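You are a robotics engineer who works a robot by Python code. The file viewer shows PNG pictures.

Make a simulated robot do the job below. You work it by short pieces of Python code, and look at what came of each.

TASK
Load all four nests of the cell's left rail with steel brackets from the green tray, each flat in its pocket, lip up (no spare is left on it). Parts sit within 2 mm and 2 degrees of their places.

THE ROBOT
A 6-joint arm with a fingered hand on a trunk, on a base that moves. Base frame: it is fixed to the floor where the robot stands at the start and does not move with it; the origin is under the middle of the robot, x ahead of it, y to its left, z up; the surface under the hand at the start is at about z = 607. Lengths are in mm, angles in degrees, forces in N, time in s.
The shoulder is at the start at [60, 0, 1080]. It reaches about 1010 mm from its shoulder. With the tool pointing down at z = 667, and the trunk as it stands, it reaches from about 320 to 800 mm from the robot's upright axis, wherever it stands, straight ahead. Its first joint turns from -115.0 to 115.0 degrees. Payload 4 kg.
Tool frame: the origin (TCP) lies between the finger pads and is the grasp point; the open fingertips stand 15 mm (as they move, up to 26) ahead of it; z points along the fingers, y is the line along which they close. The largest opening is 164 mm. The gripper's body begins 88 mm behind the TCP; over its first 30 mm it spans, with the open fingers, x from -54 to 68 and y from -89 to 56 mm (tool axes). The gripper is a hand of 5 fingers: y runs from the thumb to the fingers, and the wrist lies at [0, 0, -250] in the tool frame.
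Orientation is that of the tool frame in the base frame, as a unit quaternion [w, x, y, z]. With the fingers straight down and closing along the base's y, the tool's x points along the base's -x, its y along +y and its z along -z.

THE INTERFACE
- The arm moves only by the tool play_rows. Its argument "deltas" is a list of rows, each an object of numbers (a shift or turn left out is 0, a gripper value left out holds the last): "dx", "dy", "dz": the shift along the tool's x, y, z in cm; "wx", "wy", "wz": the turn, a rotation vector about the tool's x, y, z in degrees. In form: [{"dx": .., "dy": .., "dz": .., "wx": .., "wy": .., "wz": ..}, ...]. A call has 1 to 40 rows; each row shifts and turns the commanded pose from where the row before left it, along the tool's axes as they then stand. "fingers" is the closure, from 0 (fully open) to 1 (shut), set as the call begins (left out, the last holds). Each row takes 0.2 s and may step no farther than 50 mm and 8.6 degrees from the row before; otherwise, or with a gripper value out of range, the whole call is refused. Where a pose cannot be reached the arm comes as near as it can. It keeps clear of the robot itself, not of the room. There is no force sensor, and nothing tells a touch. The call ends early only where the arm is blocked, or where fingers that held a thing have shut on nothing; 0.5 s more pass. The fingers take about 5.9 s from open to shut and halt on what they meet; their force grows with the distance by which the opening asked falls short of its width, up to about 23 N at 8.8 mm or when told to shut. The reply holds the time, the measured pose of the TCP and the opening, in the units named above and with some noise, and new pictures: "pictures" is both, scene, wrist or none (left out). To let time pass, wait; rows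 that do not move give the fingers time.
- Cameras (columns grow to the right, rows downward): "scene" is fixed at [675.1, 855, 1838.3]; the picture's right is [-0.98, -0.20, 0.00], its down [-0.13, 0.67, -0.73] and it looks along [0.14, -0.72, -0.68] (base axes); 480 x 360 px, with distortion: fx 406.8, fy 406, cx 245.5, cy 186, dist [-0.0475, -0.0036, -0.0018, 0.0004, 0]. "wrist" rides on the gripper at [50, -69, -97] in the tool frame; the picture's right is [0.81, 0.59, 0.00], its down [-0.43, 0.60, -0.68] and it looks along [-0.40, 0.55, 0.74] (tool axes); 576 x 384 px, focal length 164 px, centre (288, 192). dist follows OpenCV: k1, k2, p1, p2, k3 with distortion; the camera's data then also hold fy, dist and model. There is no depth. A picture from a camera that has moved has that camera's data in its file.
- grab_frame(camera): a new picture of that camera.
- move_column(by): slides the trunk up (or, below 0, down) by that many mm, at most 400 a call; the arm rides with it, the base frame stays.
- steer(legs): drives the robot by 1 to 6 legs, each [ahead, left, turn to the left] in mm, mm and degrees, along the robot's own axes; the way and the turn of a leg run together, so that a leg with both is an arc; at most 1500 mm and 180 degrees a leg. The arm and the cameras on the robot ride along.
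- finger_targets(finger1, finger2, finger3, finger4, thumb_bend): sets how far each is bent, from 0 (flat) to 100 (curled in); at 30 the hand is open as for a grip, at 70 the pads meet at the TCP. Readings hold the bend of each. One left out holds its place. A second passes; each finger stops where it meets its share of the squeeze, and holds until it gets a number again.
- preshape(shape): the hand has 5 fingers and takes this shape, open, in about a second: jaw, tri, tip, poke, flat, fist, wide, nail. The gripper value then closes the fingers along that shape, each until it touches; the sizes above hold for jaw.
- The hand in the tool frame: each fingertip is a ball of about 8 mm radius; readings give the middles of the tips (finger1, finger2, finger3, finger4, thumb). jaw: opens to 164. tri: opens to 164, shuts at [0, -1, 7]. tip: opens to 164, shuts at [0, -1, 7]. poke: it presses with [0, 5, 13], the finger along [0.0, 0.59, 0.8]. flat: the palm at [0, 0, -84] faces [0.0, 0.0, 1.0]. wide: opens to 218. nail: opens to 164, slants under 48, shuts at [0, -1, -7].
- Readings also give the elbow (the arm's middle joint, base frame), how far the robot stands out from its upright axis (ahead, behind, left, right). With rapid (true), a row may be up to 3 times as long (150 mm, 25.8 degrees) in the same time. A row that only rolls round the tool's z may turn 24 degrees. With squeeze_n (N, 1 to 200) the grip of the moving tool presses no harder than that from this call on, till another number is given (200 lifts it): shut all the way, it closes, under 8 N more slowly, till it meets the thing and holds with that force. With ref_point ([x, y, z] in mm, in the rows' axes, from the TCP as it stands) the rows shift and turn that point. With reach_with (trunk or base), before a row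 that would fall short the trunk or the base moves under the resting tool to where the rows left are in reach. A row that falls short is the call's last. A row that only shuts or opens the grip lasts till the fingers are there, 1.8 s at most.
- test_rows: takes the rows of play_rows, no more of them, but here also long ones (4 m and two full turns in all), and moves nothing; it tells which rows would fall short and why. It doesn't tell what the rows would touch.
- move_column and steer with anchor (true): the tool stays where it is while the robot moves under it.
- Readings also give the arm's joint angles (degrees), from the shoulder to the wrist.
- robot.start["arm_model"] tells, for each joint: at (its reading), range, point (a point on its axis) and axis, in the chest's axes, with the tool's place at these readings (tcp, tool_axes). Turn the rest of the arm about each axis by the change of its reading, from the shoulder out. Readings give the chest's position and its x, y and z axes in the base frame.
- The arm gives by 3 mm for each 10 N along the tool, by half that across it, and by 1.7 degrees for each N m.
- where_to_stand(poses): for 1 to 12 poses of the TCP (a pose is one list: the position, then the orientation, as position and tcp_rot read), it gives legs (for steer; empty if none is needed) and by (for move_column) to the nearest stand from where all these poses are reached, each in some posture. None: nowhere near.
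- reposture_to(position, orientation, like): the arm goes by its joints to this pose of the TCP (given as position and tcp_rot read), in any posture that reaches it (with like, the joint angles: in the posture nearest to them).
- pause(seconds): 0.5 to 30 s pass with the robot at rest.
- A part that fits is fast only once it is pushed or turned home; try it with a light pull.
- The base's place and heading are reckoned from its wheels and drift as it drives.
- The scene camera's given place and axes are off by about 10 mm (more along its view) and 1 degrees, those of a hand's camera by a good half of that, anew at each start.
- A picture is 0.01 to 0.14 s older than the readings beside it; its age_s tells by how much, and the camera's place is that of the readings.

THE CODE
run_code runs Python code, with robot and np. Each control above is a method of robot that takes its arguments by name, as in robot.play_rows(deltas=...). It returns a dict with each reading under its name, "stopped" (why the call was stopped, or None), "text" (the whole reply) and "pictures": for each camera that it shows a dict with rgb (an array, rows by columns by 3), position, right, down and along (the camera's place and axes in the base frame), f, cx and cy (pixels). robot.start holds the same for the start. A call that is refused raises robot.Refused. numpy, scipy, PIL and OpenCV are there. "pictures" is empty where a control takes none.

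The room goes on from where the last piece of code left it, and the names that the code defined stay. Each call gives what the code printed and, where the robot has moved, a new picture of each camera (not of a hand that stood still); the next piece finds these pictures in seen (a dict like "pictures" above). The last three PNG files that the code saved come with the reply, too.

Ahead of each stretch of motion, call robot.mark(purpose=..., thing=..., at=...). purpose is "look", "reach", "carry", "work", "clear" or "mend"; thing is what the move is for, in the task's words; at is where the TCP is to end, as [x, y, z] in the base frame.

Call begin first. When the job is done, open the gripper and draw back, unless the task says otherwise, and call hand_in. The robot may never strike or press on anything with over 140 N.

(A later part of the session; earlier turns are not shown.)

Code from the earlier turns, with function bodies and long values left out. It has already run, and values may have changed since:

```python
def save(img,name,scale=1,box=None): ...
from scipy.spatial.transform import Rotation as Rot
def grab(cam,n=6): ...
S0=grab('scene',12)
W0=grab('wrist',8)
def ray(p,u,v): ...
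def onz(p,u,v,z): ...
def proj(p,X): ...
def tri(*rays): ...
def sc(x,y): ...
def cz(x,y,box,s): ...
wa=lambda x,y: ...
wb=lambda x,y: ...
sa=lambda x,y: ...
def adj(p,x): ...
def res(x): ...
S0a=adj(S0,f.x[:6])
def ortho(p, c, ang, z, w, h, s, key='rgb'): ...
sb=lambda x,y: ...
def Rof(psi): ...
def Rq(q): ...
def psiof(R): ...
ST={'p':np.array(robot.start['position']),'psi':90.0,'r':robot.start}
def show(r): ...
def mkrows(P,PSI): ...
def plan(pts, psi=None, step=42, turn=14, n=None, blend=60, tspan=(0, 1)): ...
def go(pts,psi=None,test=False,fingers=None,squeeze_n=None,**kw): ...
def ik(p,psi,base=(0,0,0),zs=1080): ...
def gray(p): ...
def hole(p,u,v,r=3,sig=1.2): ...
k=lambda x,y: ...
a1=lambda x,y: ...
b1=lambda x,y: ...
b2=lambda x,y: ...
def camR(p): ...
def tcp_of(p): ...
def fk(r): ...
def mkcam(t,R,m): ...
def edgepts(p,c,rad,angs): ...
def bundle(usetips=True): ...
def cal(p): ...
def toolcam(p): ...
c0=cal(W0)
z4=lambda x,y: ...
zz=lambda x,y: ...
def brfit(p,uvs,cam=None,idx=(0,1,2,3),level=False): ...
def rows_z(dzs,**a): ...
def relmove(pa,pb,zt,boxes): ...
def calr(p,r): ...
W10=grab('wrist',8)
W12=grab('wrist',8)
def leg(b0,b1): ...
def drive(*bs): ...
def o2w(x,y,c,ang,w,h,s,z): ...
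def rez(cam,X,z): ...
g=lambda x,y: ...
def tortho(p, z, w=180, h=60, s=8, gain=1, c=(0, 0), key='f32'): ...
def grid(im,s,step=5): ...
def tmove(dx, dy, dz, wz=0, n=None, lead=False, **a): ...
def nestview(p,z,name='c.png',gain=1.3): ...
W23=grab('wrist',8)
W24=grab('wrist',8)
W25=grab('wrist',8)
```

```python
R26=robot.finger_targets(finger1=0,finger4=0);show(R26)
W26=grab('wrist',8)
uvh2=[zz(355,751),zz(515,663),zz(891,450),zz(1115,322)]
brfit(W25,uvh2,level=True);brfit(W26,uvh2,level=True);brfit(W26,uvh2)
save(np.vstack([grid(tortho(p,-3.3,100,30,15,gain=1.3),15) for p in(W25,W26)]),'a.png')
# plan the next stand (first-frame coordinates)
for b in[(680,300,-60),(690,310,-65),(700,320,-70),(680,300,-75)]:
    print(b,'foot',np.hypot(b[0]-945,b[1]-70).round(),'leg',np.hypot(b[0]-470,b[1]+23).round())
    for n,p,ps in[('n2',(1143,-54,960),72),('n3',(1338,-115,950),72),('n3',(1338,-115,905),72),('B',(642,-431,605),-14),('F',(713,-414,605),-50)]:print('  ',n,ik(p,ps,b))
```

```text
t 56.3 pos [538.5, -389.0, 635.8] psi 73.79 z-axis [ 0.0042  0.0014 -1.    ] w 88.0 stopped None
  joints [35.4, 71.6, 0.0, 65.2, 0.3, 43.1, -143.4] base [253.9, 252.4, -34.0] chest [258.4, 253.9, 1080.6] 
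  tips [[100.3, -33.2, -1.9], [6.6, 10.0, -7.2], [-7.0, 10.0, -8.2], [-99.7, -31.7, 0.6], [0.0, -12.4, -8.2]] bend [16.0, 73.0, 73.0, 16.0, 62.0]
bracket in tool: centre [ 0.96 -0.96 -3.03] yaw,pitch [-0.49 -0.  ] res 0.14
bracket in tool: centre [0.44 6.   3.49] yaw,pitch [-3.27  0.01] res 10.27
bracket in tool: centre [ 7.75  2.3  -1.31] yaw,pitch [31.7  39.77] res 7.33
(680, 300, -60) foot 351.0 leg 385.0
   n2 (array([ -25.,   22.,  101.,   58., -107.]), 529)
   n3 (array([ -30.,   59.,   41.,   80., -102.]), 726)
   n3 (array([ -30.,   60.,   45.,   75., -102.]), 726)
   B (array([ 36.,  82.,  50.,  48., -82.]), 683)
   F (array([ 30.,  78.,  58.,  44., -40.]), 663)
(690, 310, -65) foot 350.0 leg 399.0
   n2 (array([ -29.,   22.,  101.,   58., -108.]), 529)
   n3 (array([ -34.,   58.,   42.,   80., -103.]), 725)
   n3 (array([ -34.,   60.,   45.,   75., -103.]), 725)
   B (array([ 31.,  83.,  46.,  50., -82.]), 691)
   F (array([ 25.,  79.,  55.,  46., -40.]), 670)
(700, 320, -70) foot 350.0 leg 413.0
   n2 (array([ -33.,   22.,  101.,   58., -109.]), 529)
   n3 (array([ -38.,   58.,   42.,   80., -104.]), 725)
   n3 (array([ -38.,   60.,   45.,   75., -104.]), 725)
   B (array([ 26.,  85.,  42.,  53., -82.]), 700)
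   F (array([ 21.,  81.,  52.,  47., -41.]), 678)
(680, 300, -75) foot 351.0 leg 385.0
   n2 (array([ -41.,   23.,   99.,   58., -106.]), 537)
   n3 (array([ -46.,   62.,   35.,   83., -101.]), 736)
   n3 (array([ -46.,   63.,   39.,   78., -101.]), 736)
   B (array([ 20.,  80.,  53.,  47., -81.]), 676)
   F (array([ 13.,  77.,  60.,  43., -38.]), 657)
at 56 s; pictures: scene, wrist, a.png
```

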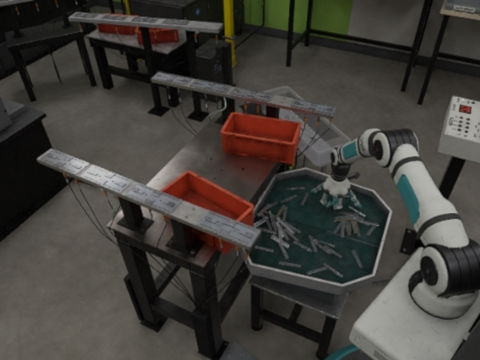

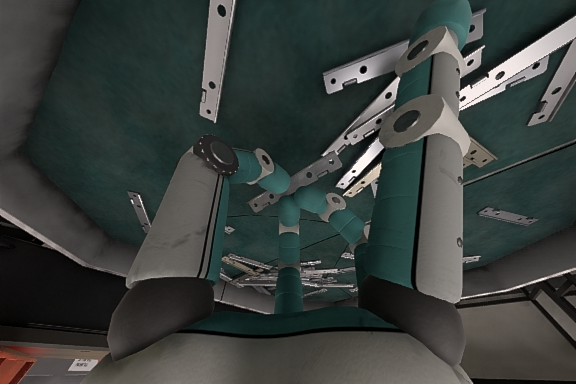

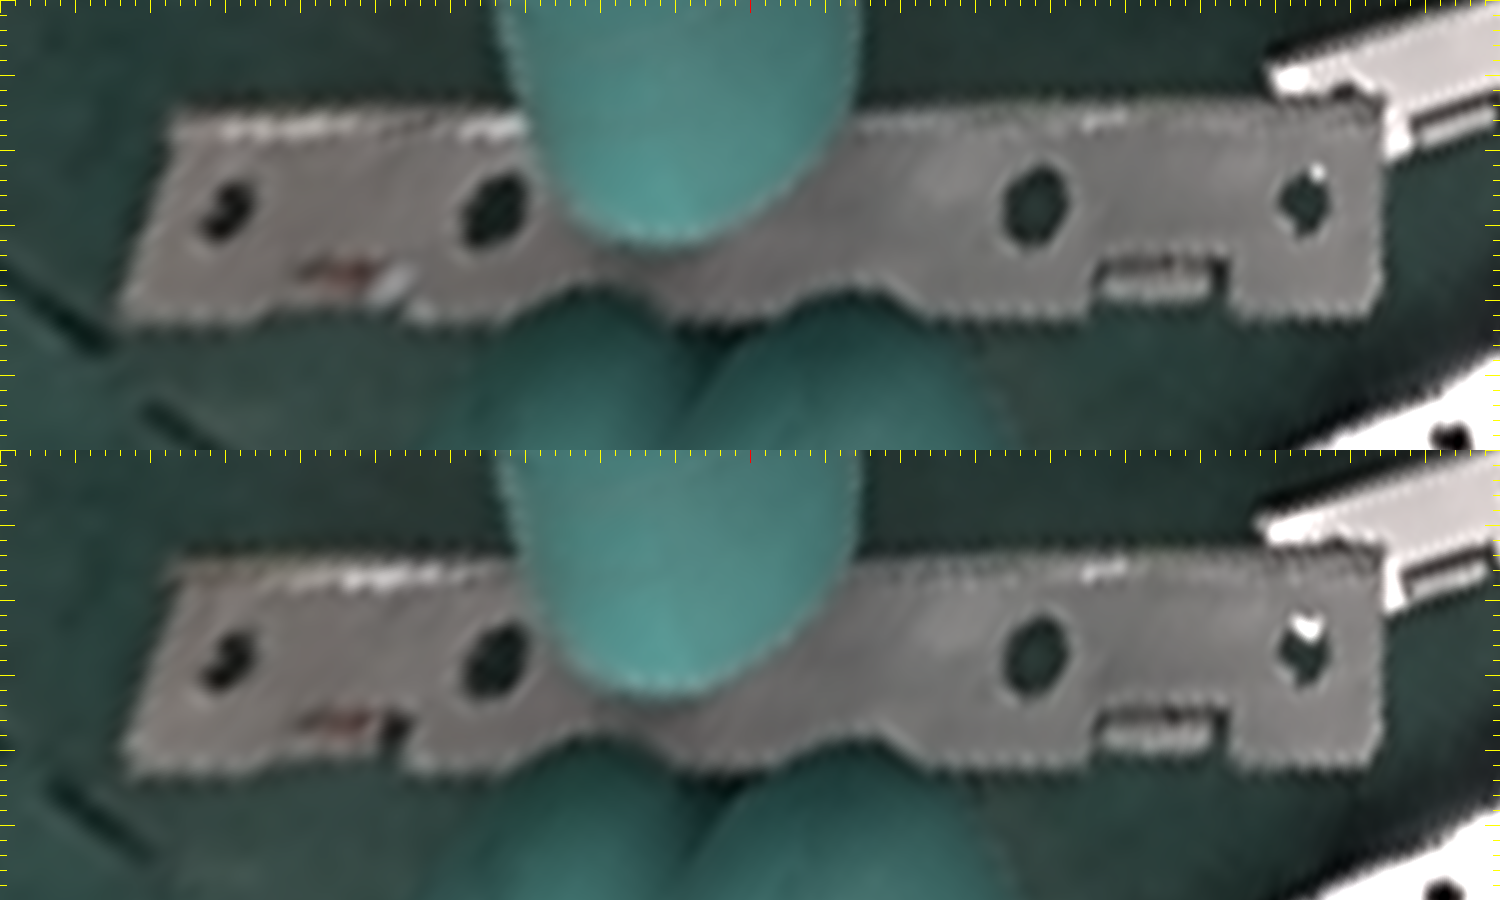

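```python
S1=grab('scene',8);S1a=dict(S0a);S1a['rgb']=S1['rgb'];S1a['f32']=S1['f32']
save(np.clip(S1['f32']*1.5,0,255).astype(np.uint8),'a.png',6,(230,180,480,360))
save(W0['rgb'],'b.png',5,(330,0,576,220))
save(np.clip(S0['f32']*1.5,0,255).astype(np.uint8),'c.png',6,(300,170,480,360))
```

```text
at 56 s; pictures: a.png, b.png, c.png
```

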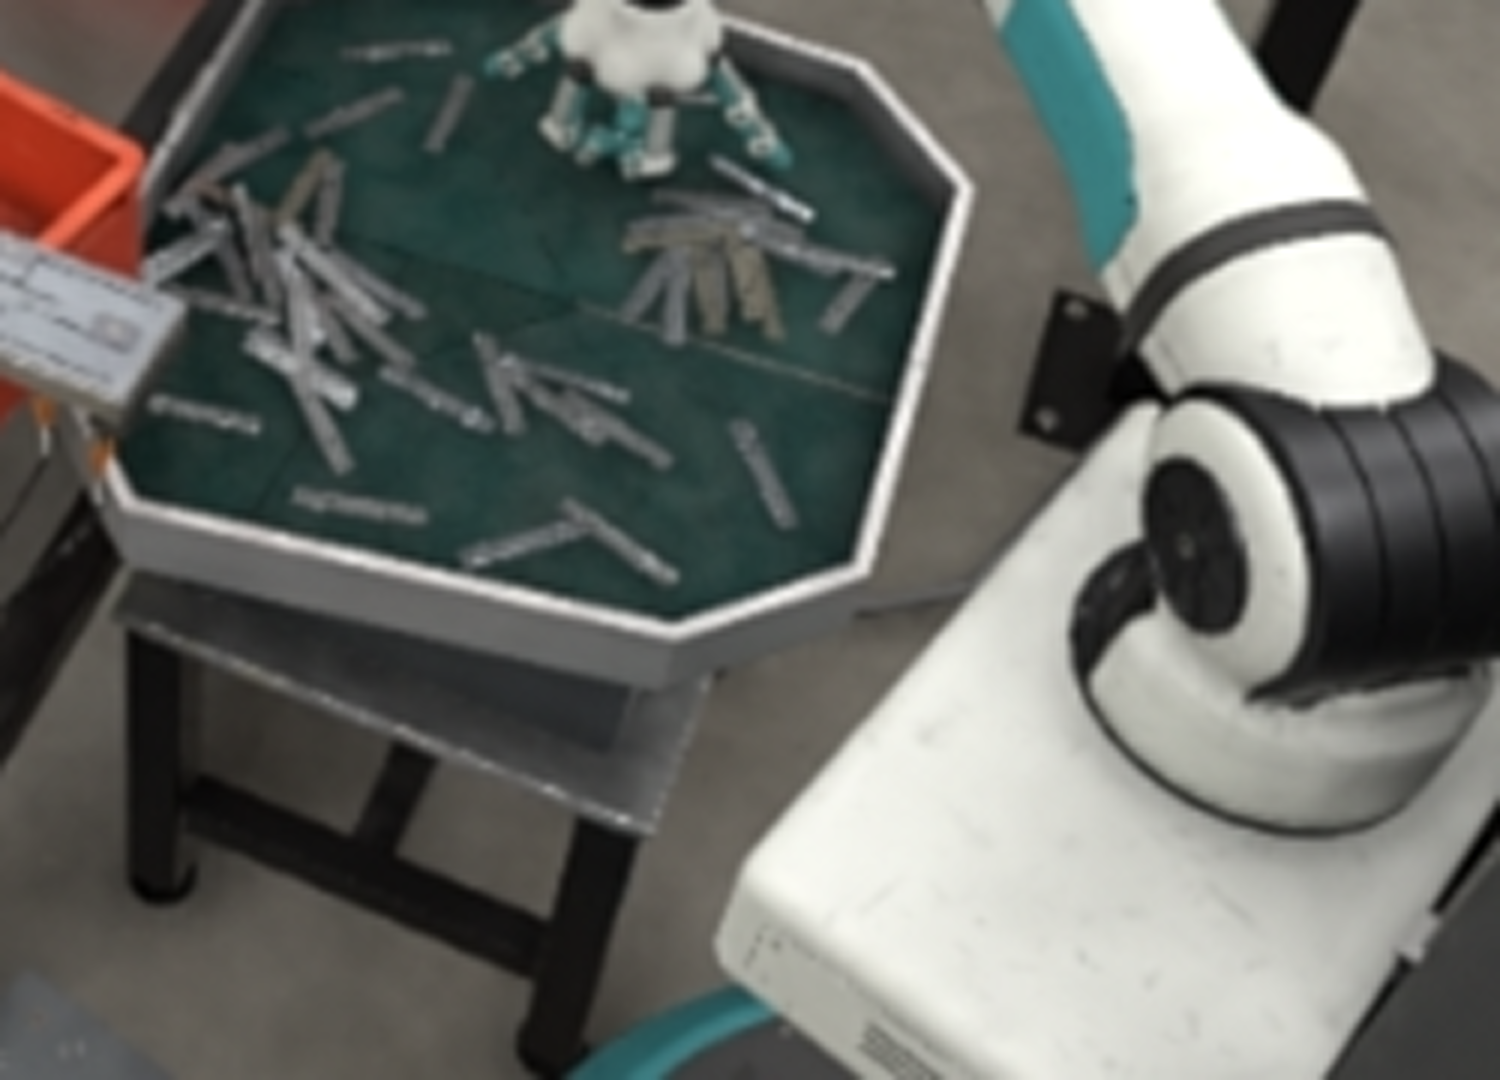

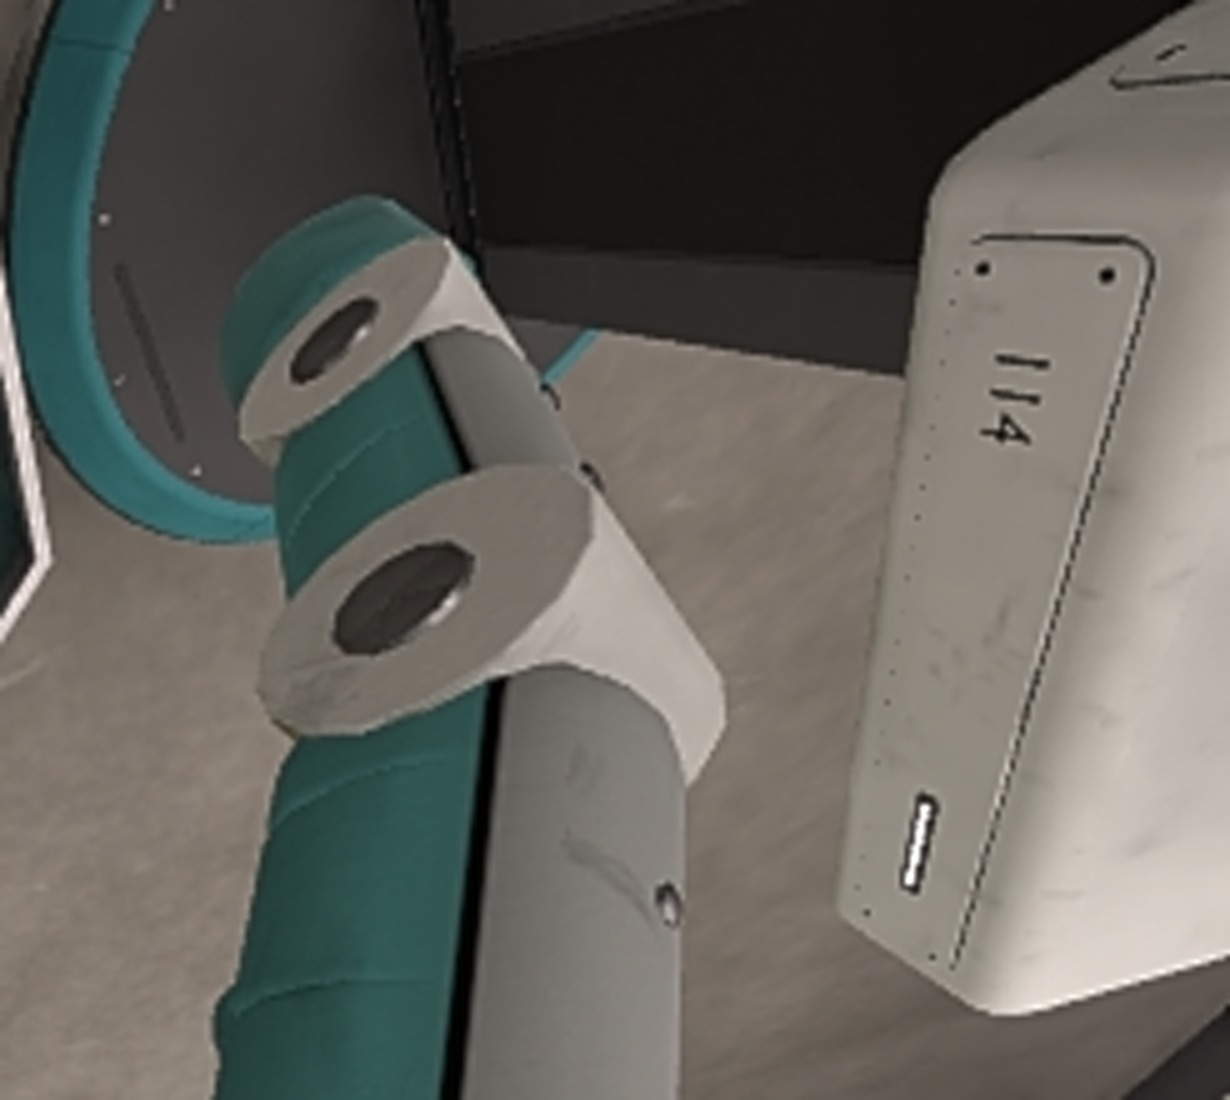

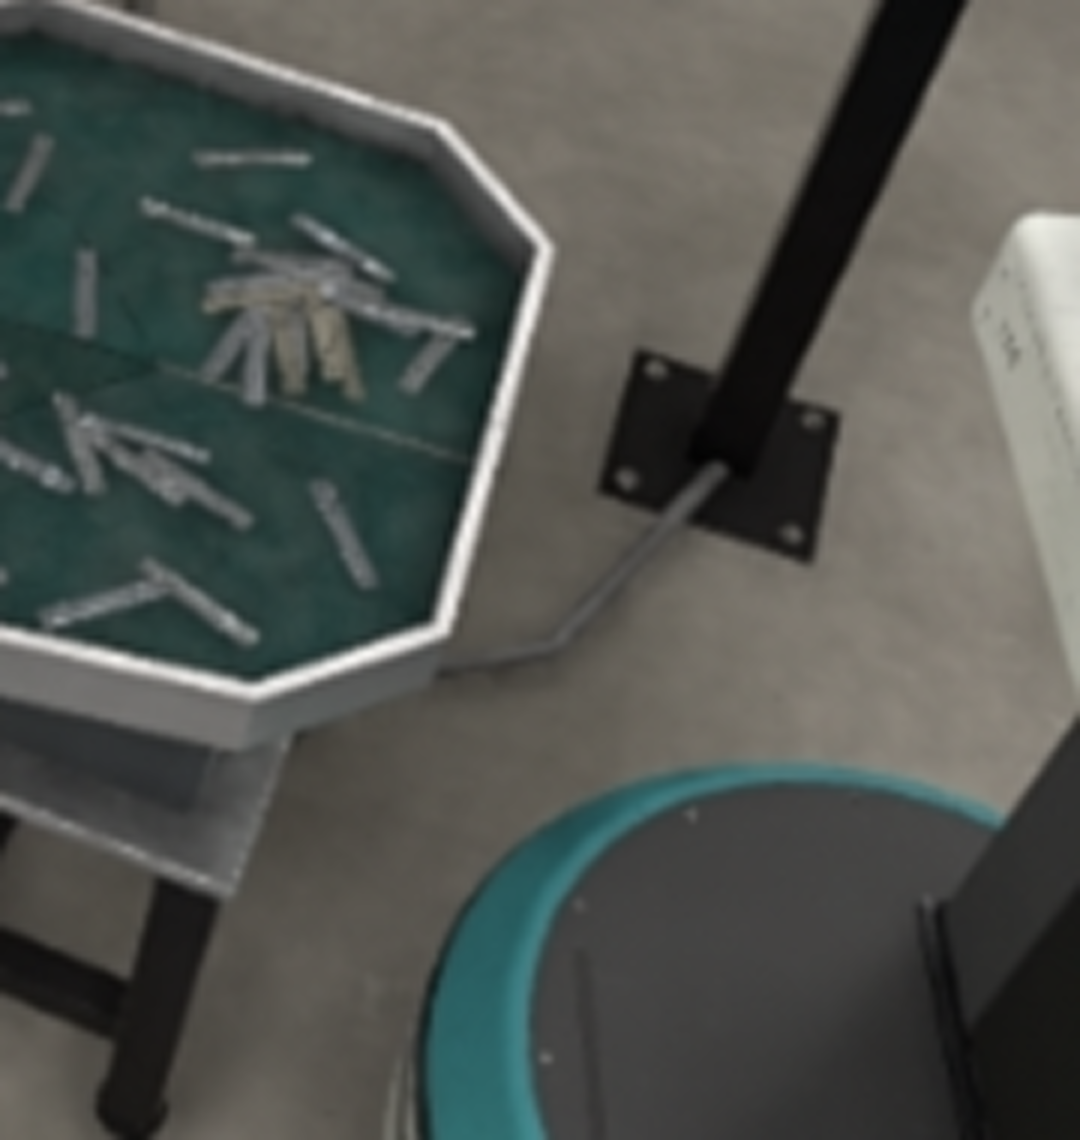

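```python
A_=lambda x,y:cz(x,y,(230,180),6);B_=lambda x,y:cz(x,y,(330,0),5);C_=lambda x,y:cz(x,y,(300,170),6)
def torobot(r,b):
    R=Rot.from_euler('z',-b[2],degrees=True);return R.apply(r[0]-[b[0],b[1],0]),R.apply(r[1])
b=(257,254,-35)
print('right bottom',tri(ray(c0,*B_(938,175)),ray(S0a,*C_(975,305))))
print('left bottom',tri(ray(c0,*B_(838,912)),torobot(ray(S0a,*A_(718,955)),b)))
print('left top',tri(ray(c0,*B_(990,1012)),torobot(ray(S0a,*A_(755,870)),b)))
print('right top',tri(ray(S0a,*C_(1022,217)),torobot(ray(S0a,*A_(1135,402)),b)))
print('leg',onz(S0a,*C_(132,1108),10),onz(S0a,*A_(163,875),10))
for z in(400,450,500):print(z,onz(S0a,*A_(652,828),z).round(),onz(S0a,*A_(118,615),z).round())
```

```text
right bottom (array([ 160.35551799, -106.44616421,  905.30602448]), [2.9674442934934104, 2.967444293493345])
left bottom (array([155.13040948, 216.22237905, 900.00709527]), [1.6194834801155447, 1.6194834801155051])
left top (array([154.82046772, 213.94188043, 968.01744394]), [2.224272047505415, 2.224272047505444])
right top (array([160.73897661, -99.11792011, 976.03183916]), [2.7296016636797034, 2.7296016636795937])
leg [476.65266822 -31.82921963  10.        ] [ 793.52307389 -122.58200247   10.        ]
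400 [462.  -4. 400.] [ 829. -104.  400.]
450 [469.  25. 450.] [824. -71. 450.]
500 [476.  54. 500.] [818. -39. 500.]
at 56 s; pictures: none, as the robot has not moved
```

```python
ST['p']=calr(W26,R26)['tcp'].copy()
robot.mark(purpose='carry',thing='second steel bracket to the second nest of the left rail',at=[1146,-38,905])
R27=go([[550,-360,960],[820,129,960]],98,blend=170,tspan=(.15,1))
W27=grab('wrist',6)
save(W27['rgb'],'a.png',2.5)
ok=np.linalg.norm(np.array(R27['fingertips'][4])-R26['fingertips'][4])<1.6 and not R27['stopped']
print(ok)
if ok:
    R28=drive((437,350,-46),(690,311,-59.5))
    W28=grab('wrist',12);c28=calr(W28,R28);print(c28['tcp'],psiof(c28['R']))
    save(grid(tortho(W28,c28['tcp'][2]-906.5,190,110,8),8),'c.png')
```

```text
t 61.8 pos [818.8, 128.2, 960.4] psi 97.80 z-axis [ 0.0057  0.0044 -1.    ] w 89.5 stopped None
  joints [-23.2, 19.9, 0.0, 102.9, 0.4, 56.9, -108.7] base [253.9, 252.4, -34.0] chest [259.4, 256.0, 1079.4] 
  tips [[101.9, -33.0, -1.5], [6.6, 10.0, -7.2], [-7.0, 10.0, -8.2], [-99.7, -31.7, 0.6], [0.0, -12.4, -8.2]] bend [15.0, 73.0, 73.0, 16.0, 62.0]
True
[[ 77.7 192.8 -12. ]
 [184.6 178.2 -13.5]]
t 65.2 pos [1143.6, -33.9, 964.8] psi 73.21 z-axis [ 0.0079 -0.0012 -1.    ] w 89.5 stopped None
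  joints [-23.5, 21.5, 0.0, 101.4, 0.2, 57.2, -108.4] base [688.3, 316.2, -58.8] chest [682.6, 319.0, 1082.3] 
  tips [[101.9, -33.0, -1.5], [6.6, 10.0, -7.2], [-7.0, 10.0, -8.2], [-99.7, -31.7, 0.6], [0.0, -12.4, -8.2]] bend [15.0, 73.0, 73.0, 16.0, 62.0]
cmd [1150.4  -33.3  960. ] 73.2
[1144.58950439  -33.67028162  964.70243406] 73.2029156048105
at 65 s; pictures: scene, wrist, a.png, c.png
```

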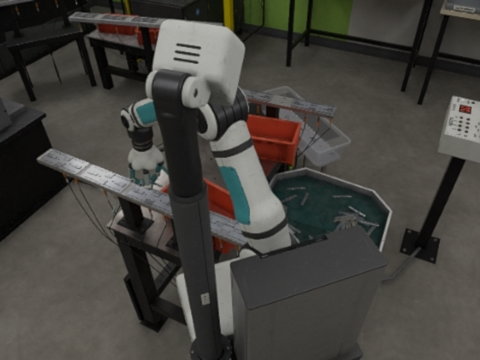

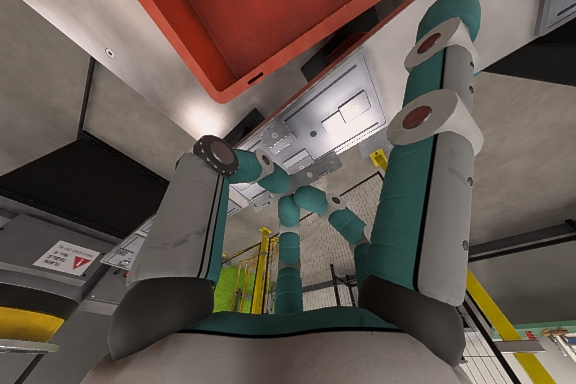

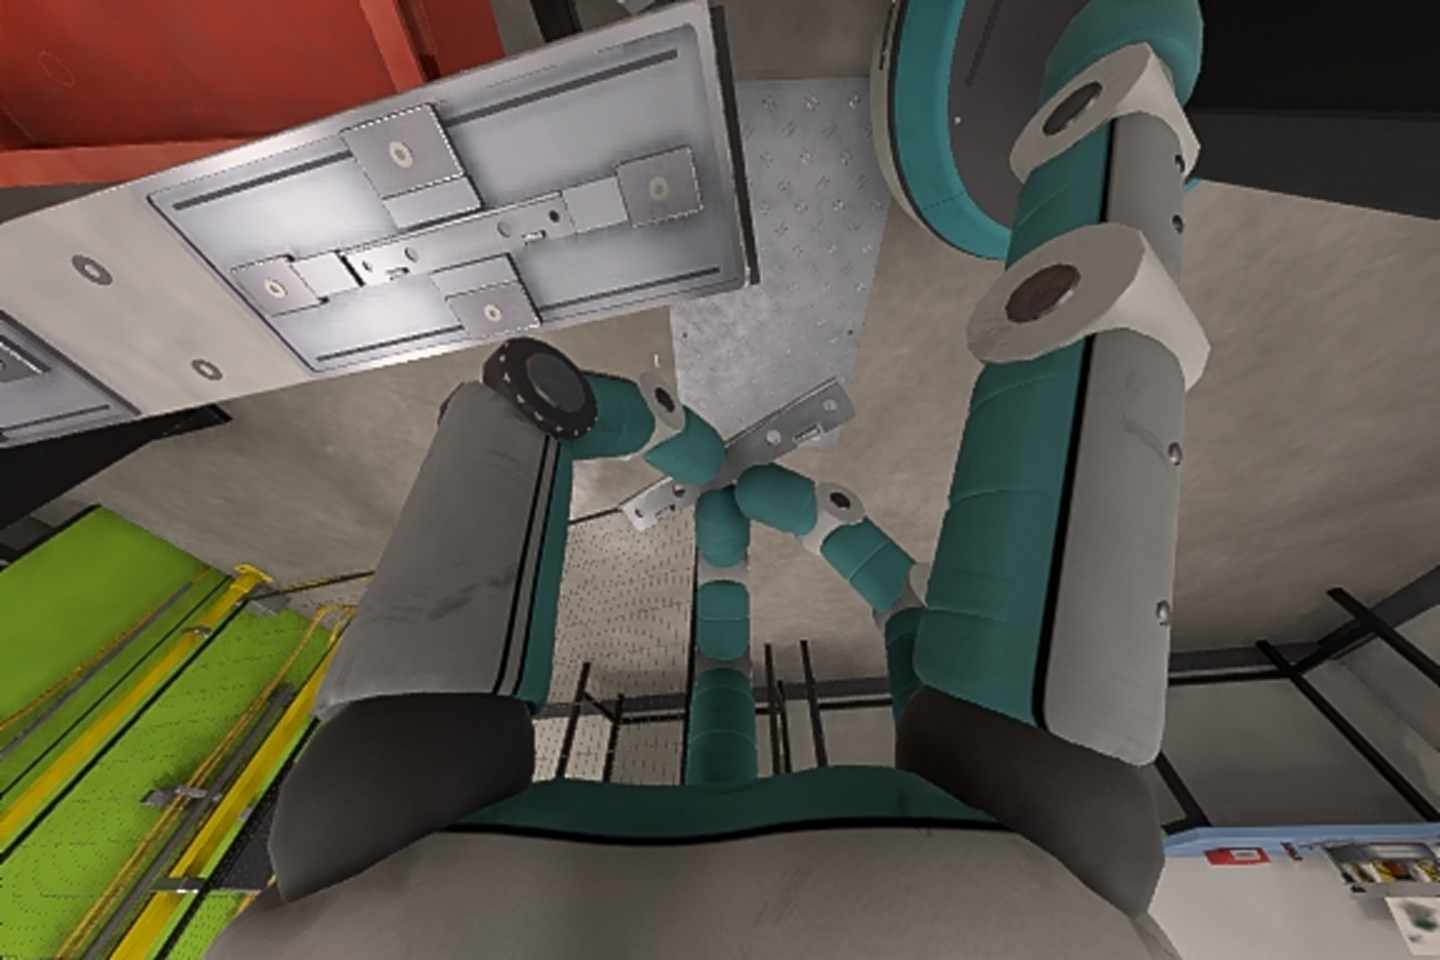

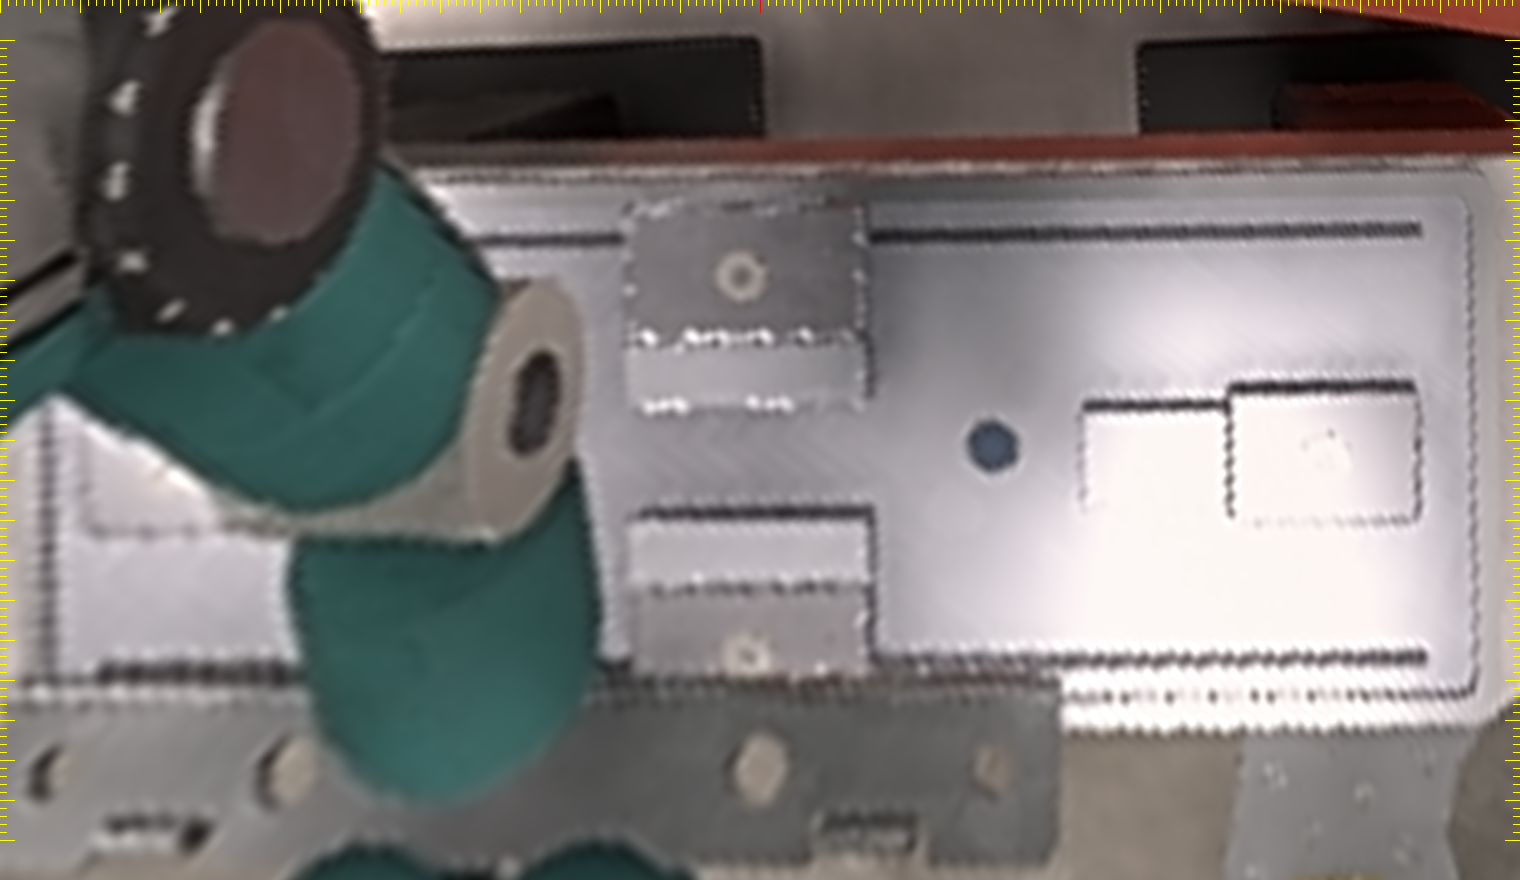

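```python
def tmove(dx,dy,dz,wz=0,n=None,lead=False,wx=0,wy=0,**a):
    n=n or max(2,int(np.ceil(np.linalg.norm([dx,dy,dz])/4)))
    w=np.minimum(1,np.arange(n,0,-1)/2.5);w/=w.sum()
    wl=w if not lead else np.r_[np.ones((n+1)//2)/((n+1)//2),np.zeros(n//2)]
    rows=[];R=Rot.identity()
    for k_,l in zip(w,wl):
        d=R.inv().apply([dx*l,dy*l,dz*k_])/10;rows.append(dict(dx=d[0],dy=d[1],dz=d[2],wx=wx*l,wy=wy*l,wz=wz*l));R=R*Rot.from_rotvec(np.radians([wx*l,wy*l,wz*l]))
    r=robot.play_rows(deltas=rows,**a)
    ST['p']=ST['p']+Rof(ST['psi']).apply([dx,dy,dz]);ST['psi']-=wz;show(r);print('cmd',ST['p'].round(1),'fk',fk(r)[0].round(1))
    if r['stopped']:print(r['text'])
    return r
def level(c):
    v=c['R'].inv().apply([0,0,-1]);return -np.degrees(v[1]),np.degrees(v[0])
wx,wy=level(c28);print(wx,wy,R28['chest axes'])
ST['p']=c28['tcp'].copy()
robot.mark(purpose='carry',thing='second steel bracket into the second nest of the left rail',at=[1149,-31,906])
R29=tmove(-2.8,3.5,53.0,-.2,n=7,lead=True,wx=wx,wy=wy)
W29=grab('wrist',16);c29=calr(W29,R29);print(c29['tcp'],level(c29))
nestview(W29,5.0)
```

```text
0.11720174892963273 0.43761451389823514 [[0.5214, -0.8533, 0.0064], [0.8533, 0.5215, 0.0048], [-0.0075, 0.0029, 1.0]]
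t 67.6 pos [1152.4, -31.5, 909.4] psi 73.09 z-axis [-3.e-04 -2.e-03 -1.e+00] w 89.5 stopped None
  joints [-24.2, 26.9, 0.0, 102.4, -0.2, 51.2, -107.5] base [688.5, 316.4, -58.8] chest [682.8, 319.1, 1082.3] 
  tips [[101.9, -33.0, -1.5], [6.6, 10.0, -7.2], [-7.0, 10.0, -8.2], [-99.7, -31.7, 0.6], [0.0, -12.4, -8.2]] bend [15.0, 73.0, 73.0, 16.0, 62.0]
cmd [1148.3  -31.1  911.7] fk [1151.7  -31.6  908.6]
[1151.678307    -31.79469442  908.84815768] (np.float64(-0.08160034555591553), np.float64(0.00942213486013578))
at 68 s; pictures: scene, wrist, c.png, a.png
```

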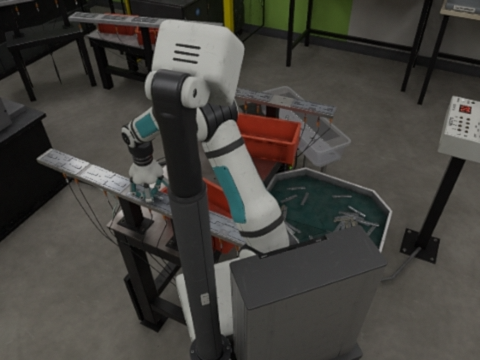

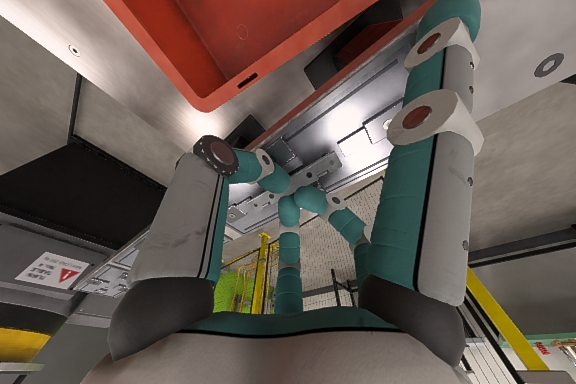

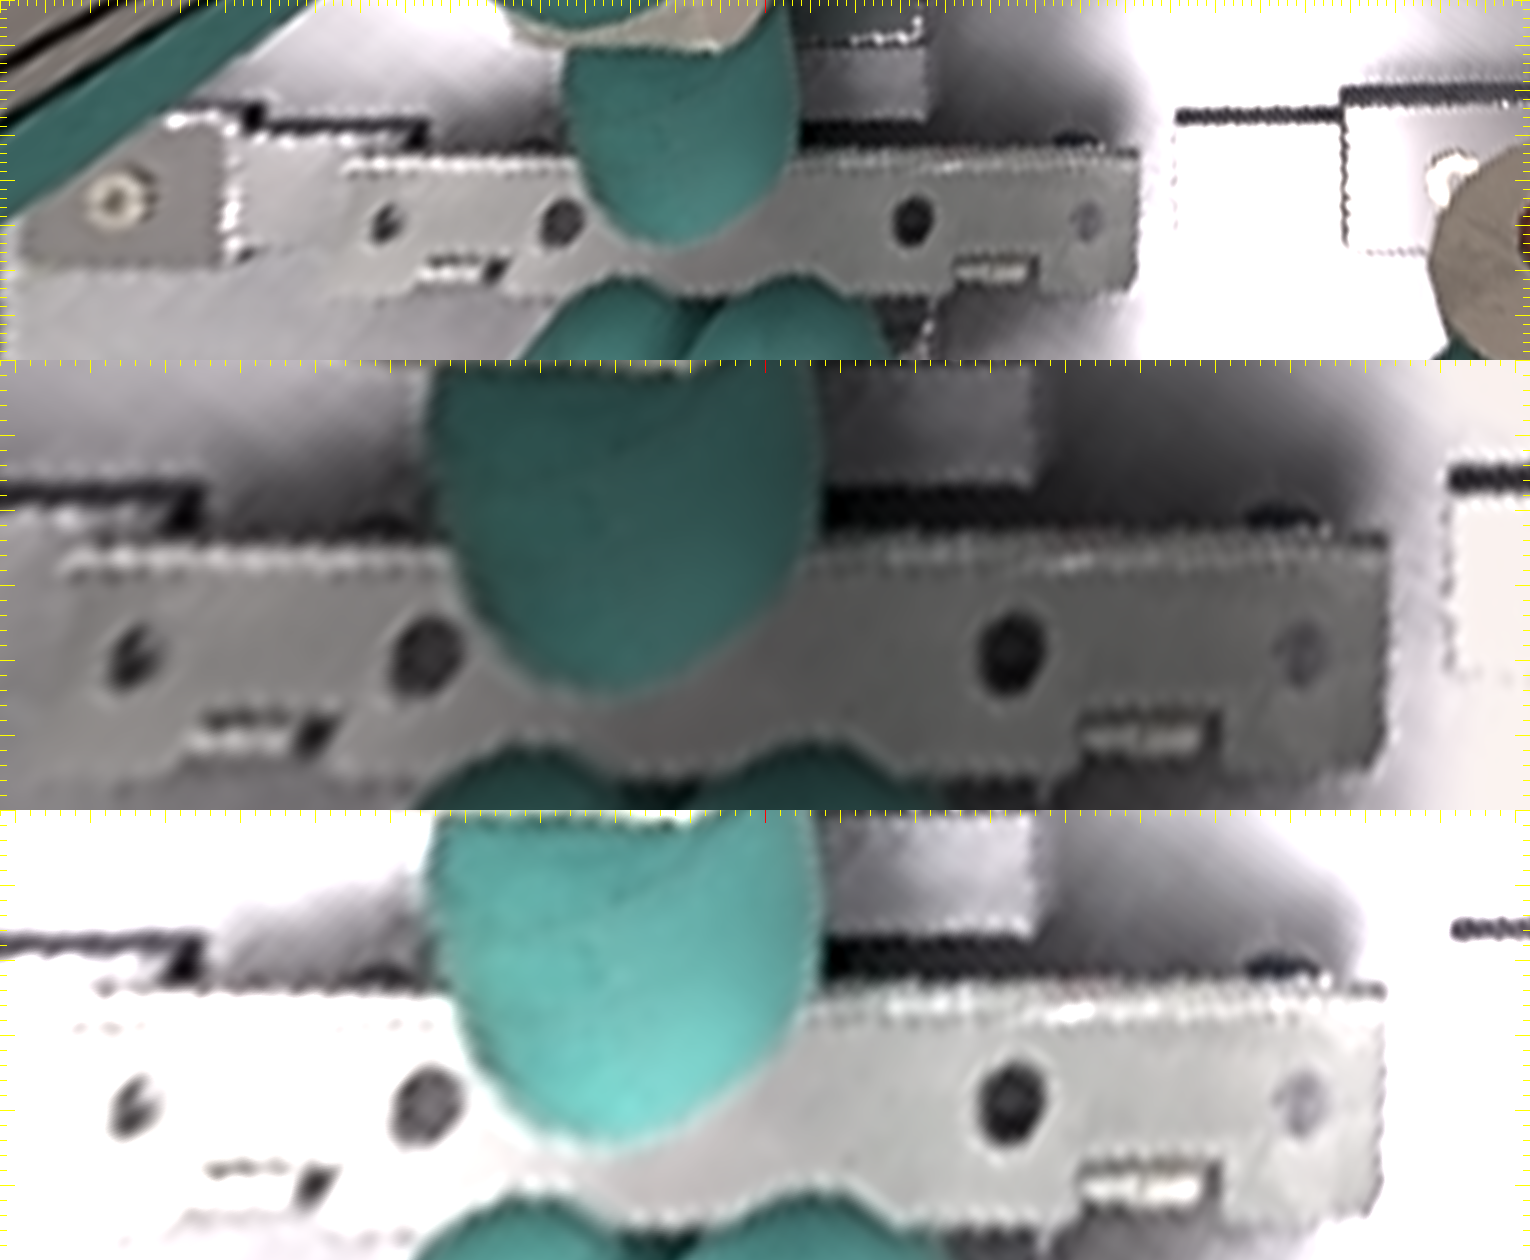

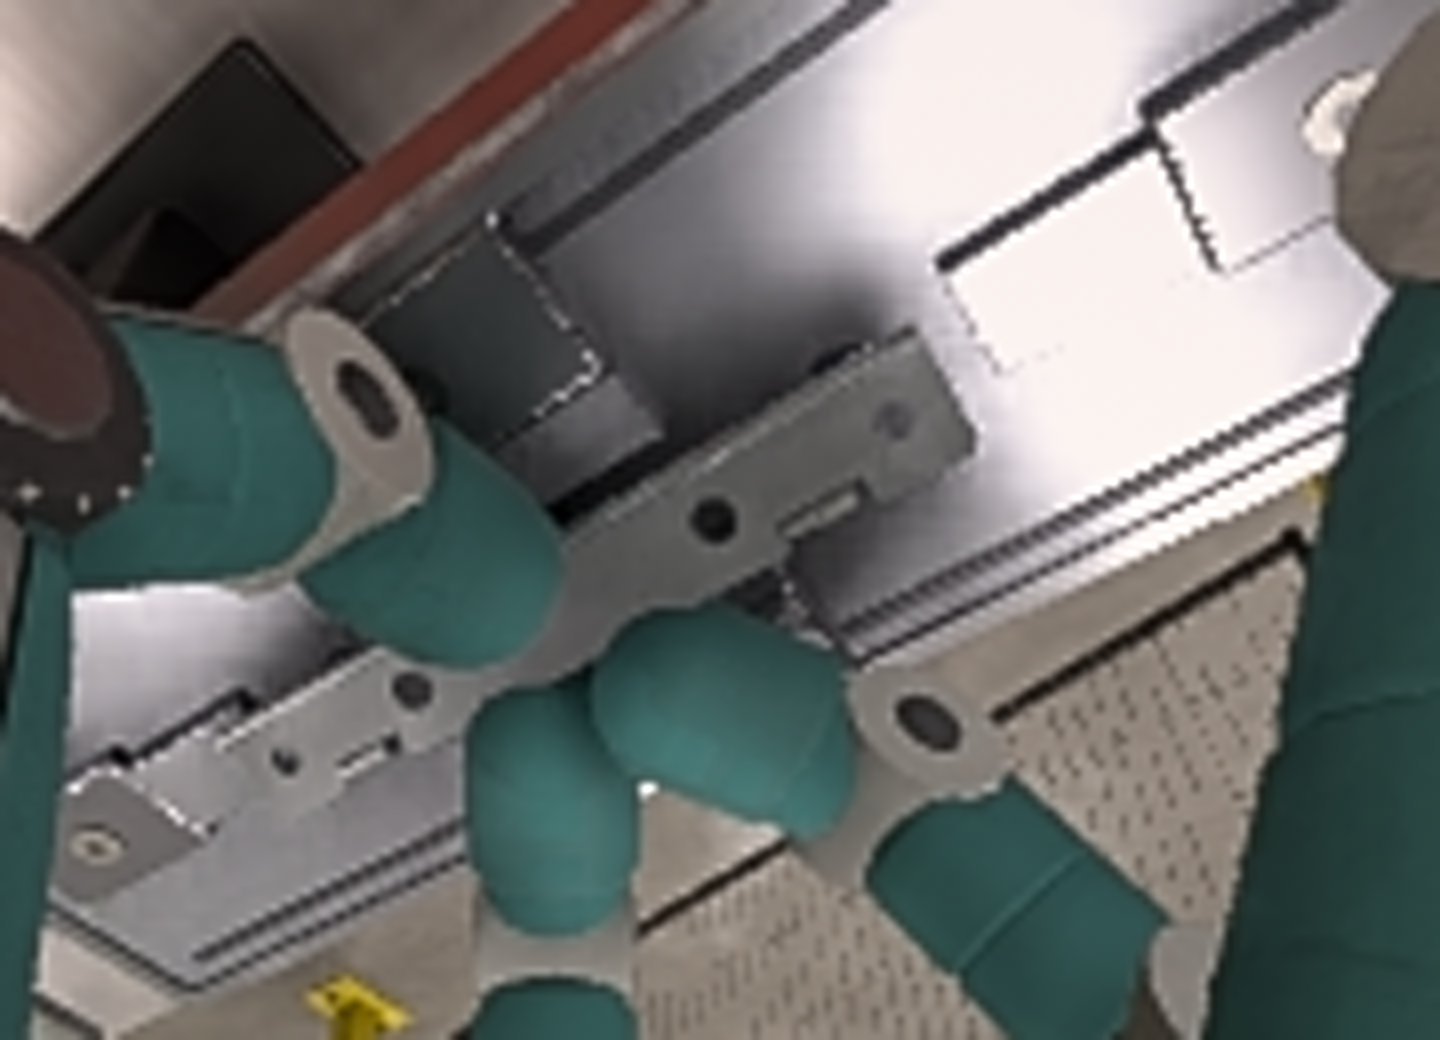

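```python
R30=tmove(2.8,-.75,1.8,-.25,n=3,lead=True)
W30=grab('wrist',16)
nestview(W30,.7,gain=1.0)
```

```text
t 68.5 pos [1149.0, -32.5, 905.5] psi 73.79 z-axis [ 0.0017 -0.0023 -1.    ] w 89.5 stopped None
  joints [-24.0, 26.6, 0.0, 103.0, -0.1, 50.6, -108.2] base [688.5, 316.4, -58.8] chest [682.6, 319.2, 1082.4] 
  tips [[101.9, -33.0, -1.5], [6.6, 10.0, -7.2], [-7.0, 10.0, -8.2], [-99.7, -31.7, 0.6], [0.0, -12.4, -8.2]] bend [15.0, 73.0, 73.0, 16.0, 62.0]
cmd [1145.4  -31.   909.9] fk [1149.5  -31.9  908.1]
at 69 s; pictures: scene, wrist, c.png, a.png
```

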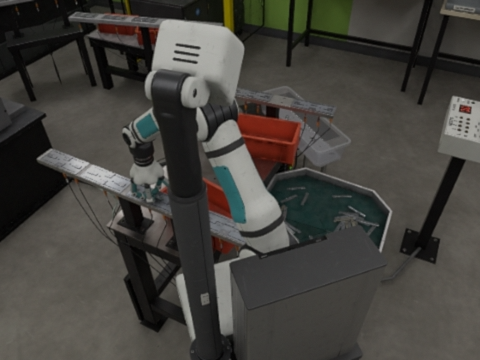

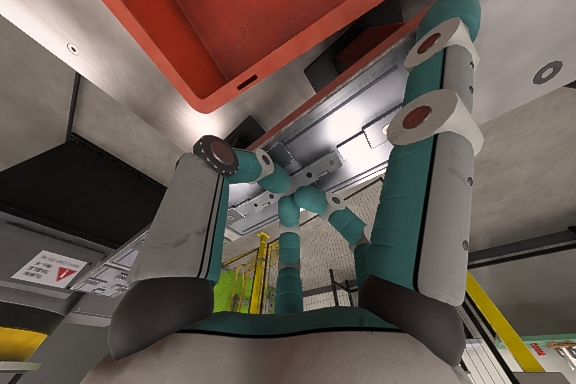

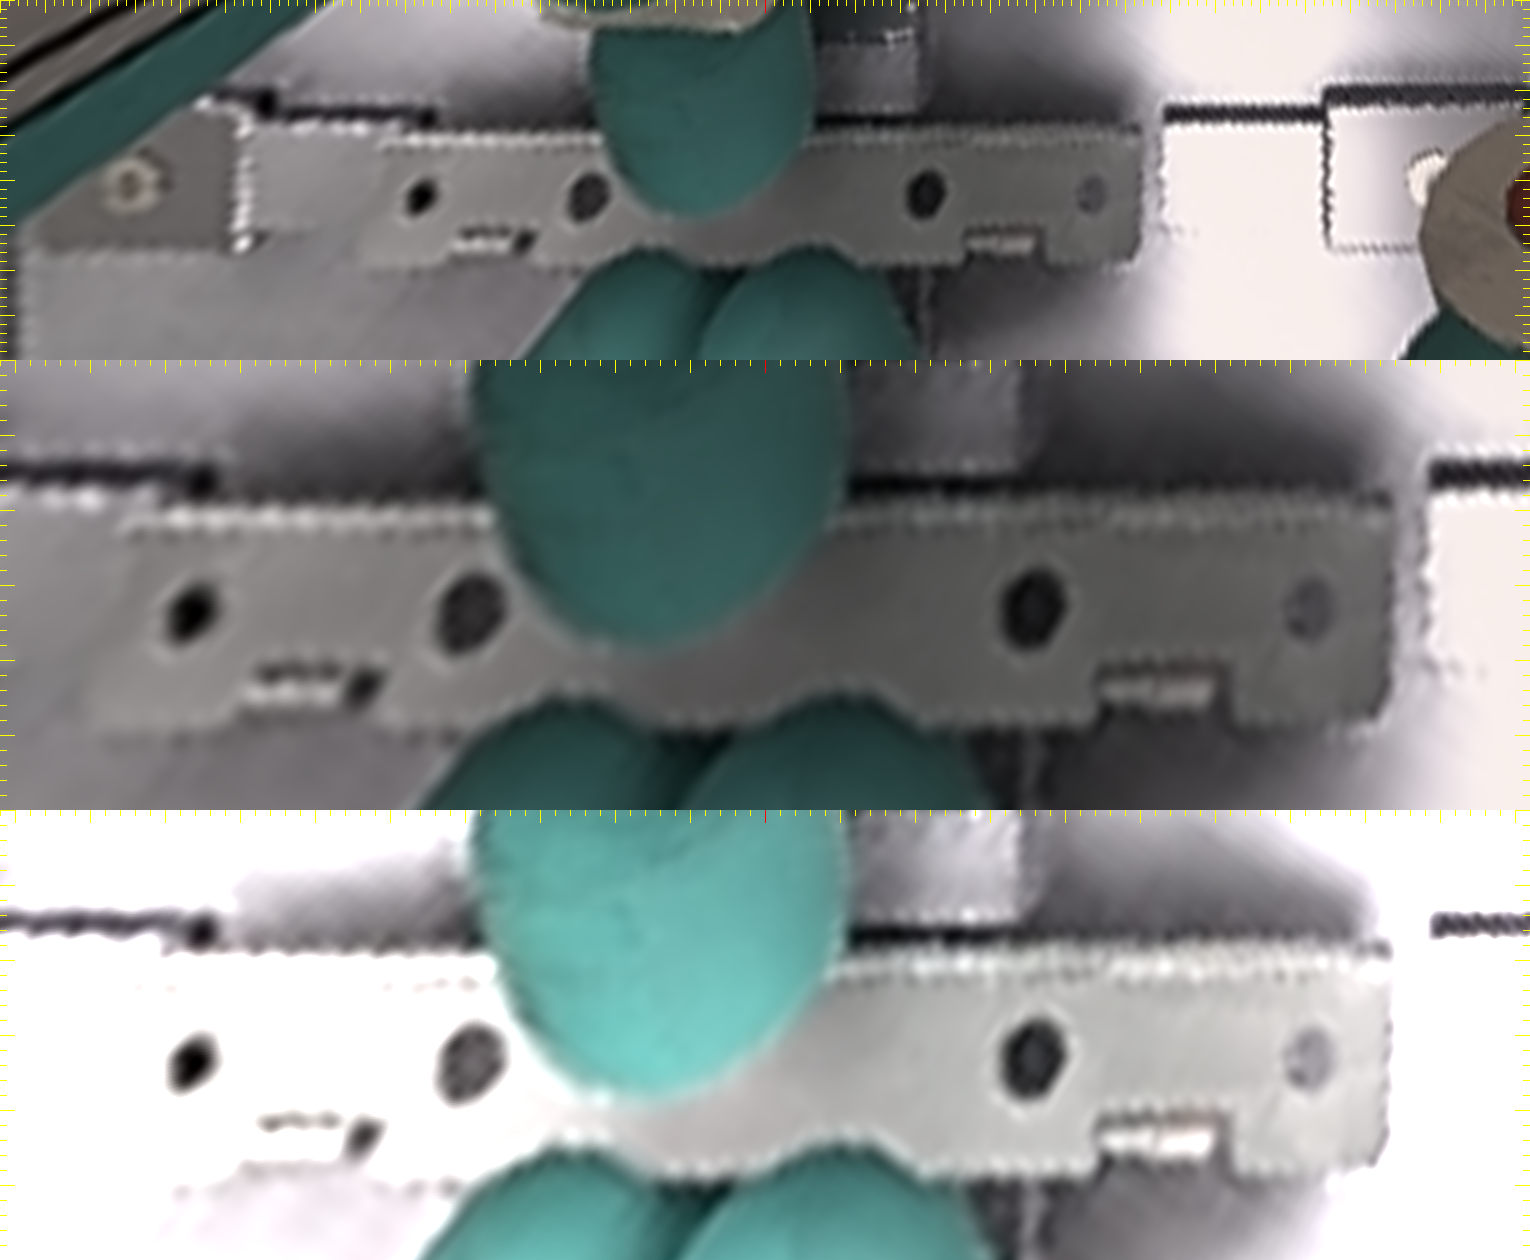

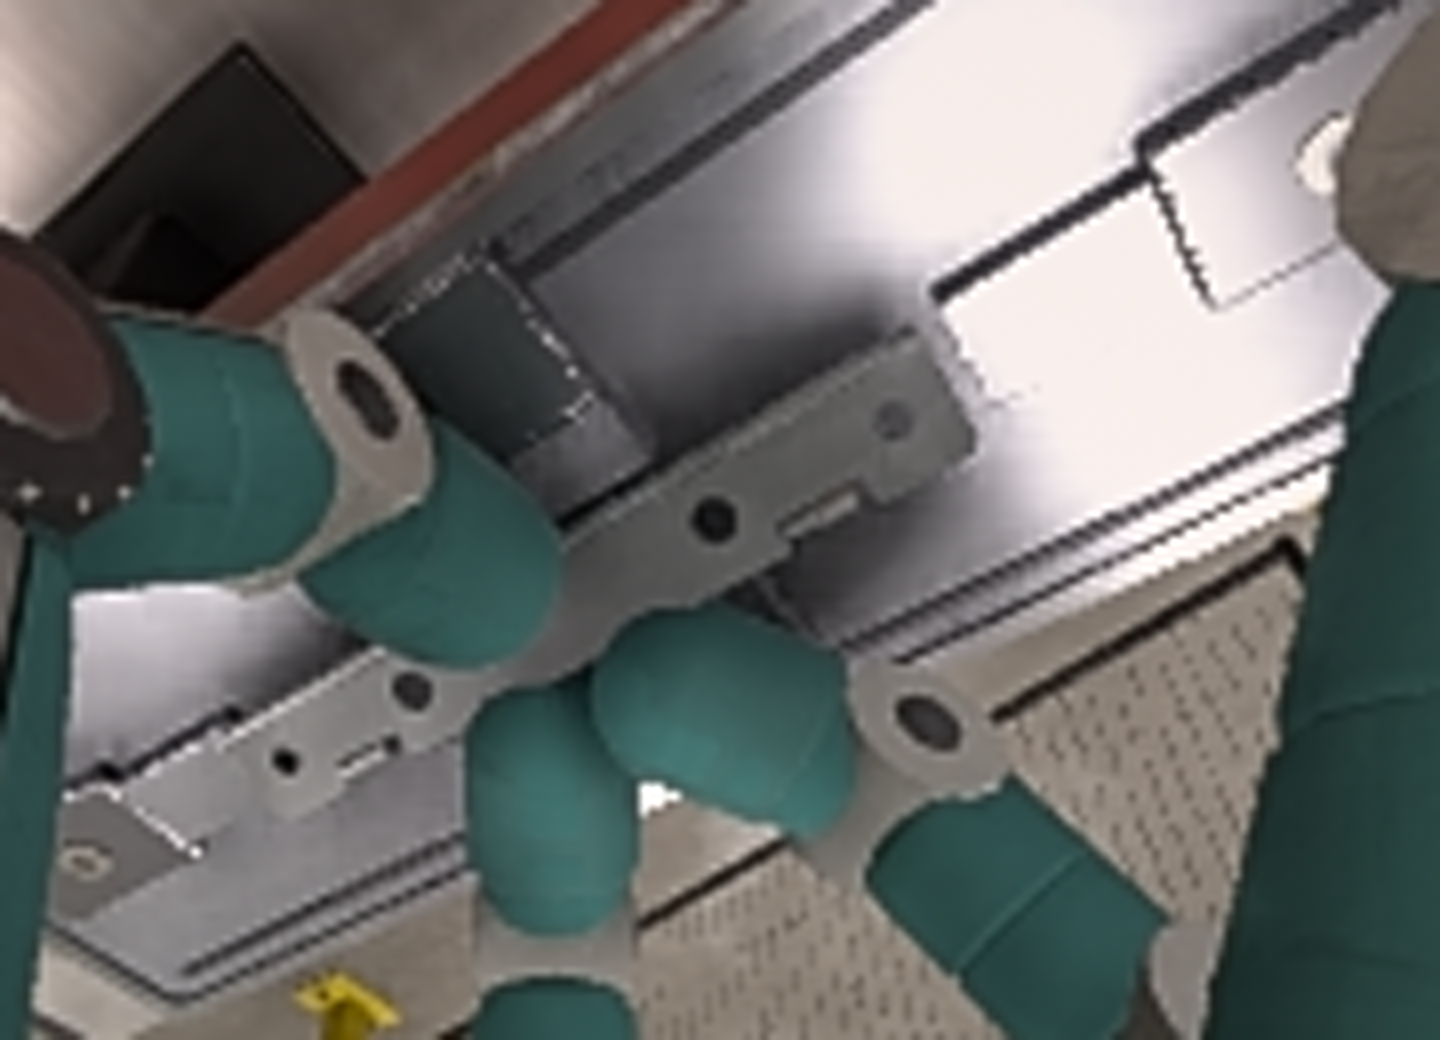

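```python
R31=tmove(1.3,0,1.2,0,n=2,lead=True)
W31=grab('wrist',16)
nestview(W31,-.3,gain=1.0)
```

```text
t 69.0 pos [1147.7, -31.4, 905.5] psi 73.79 z-axis [ 0.0037 -0.0025 -1.    ] w 90.0 stopped None
  joints [-24.0, 26.5, 0.0, 103.3, -0.2, 50.4, -108.1] base [688.5, 316.4, -58.8] chest [682.5, 319.2, 1082.4] 
  tips [[101.9, -33.0, -1.5], [6.6, 10.0, -7.2], [-7.0, 10.0, -8.2], [-101.4, -32.7, 0.5], [0.0, -12.4, -8.2]] bend [15.0, 73.0, 73.0, 16.0, 62.0]
cmd [1144.1  -30.7  908.7] fk [1148.2  -31.4  907.3]
at 69 s; pictures: scene, wrist, c.png, a.png
```

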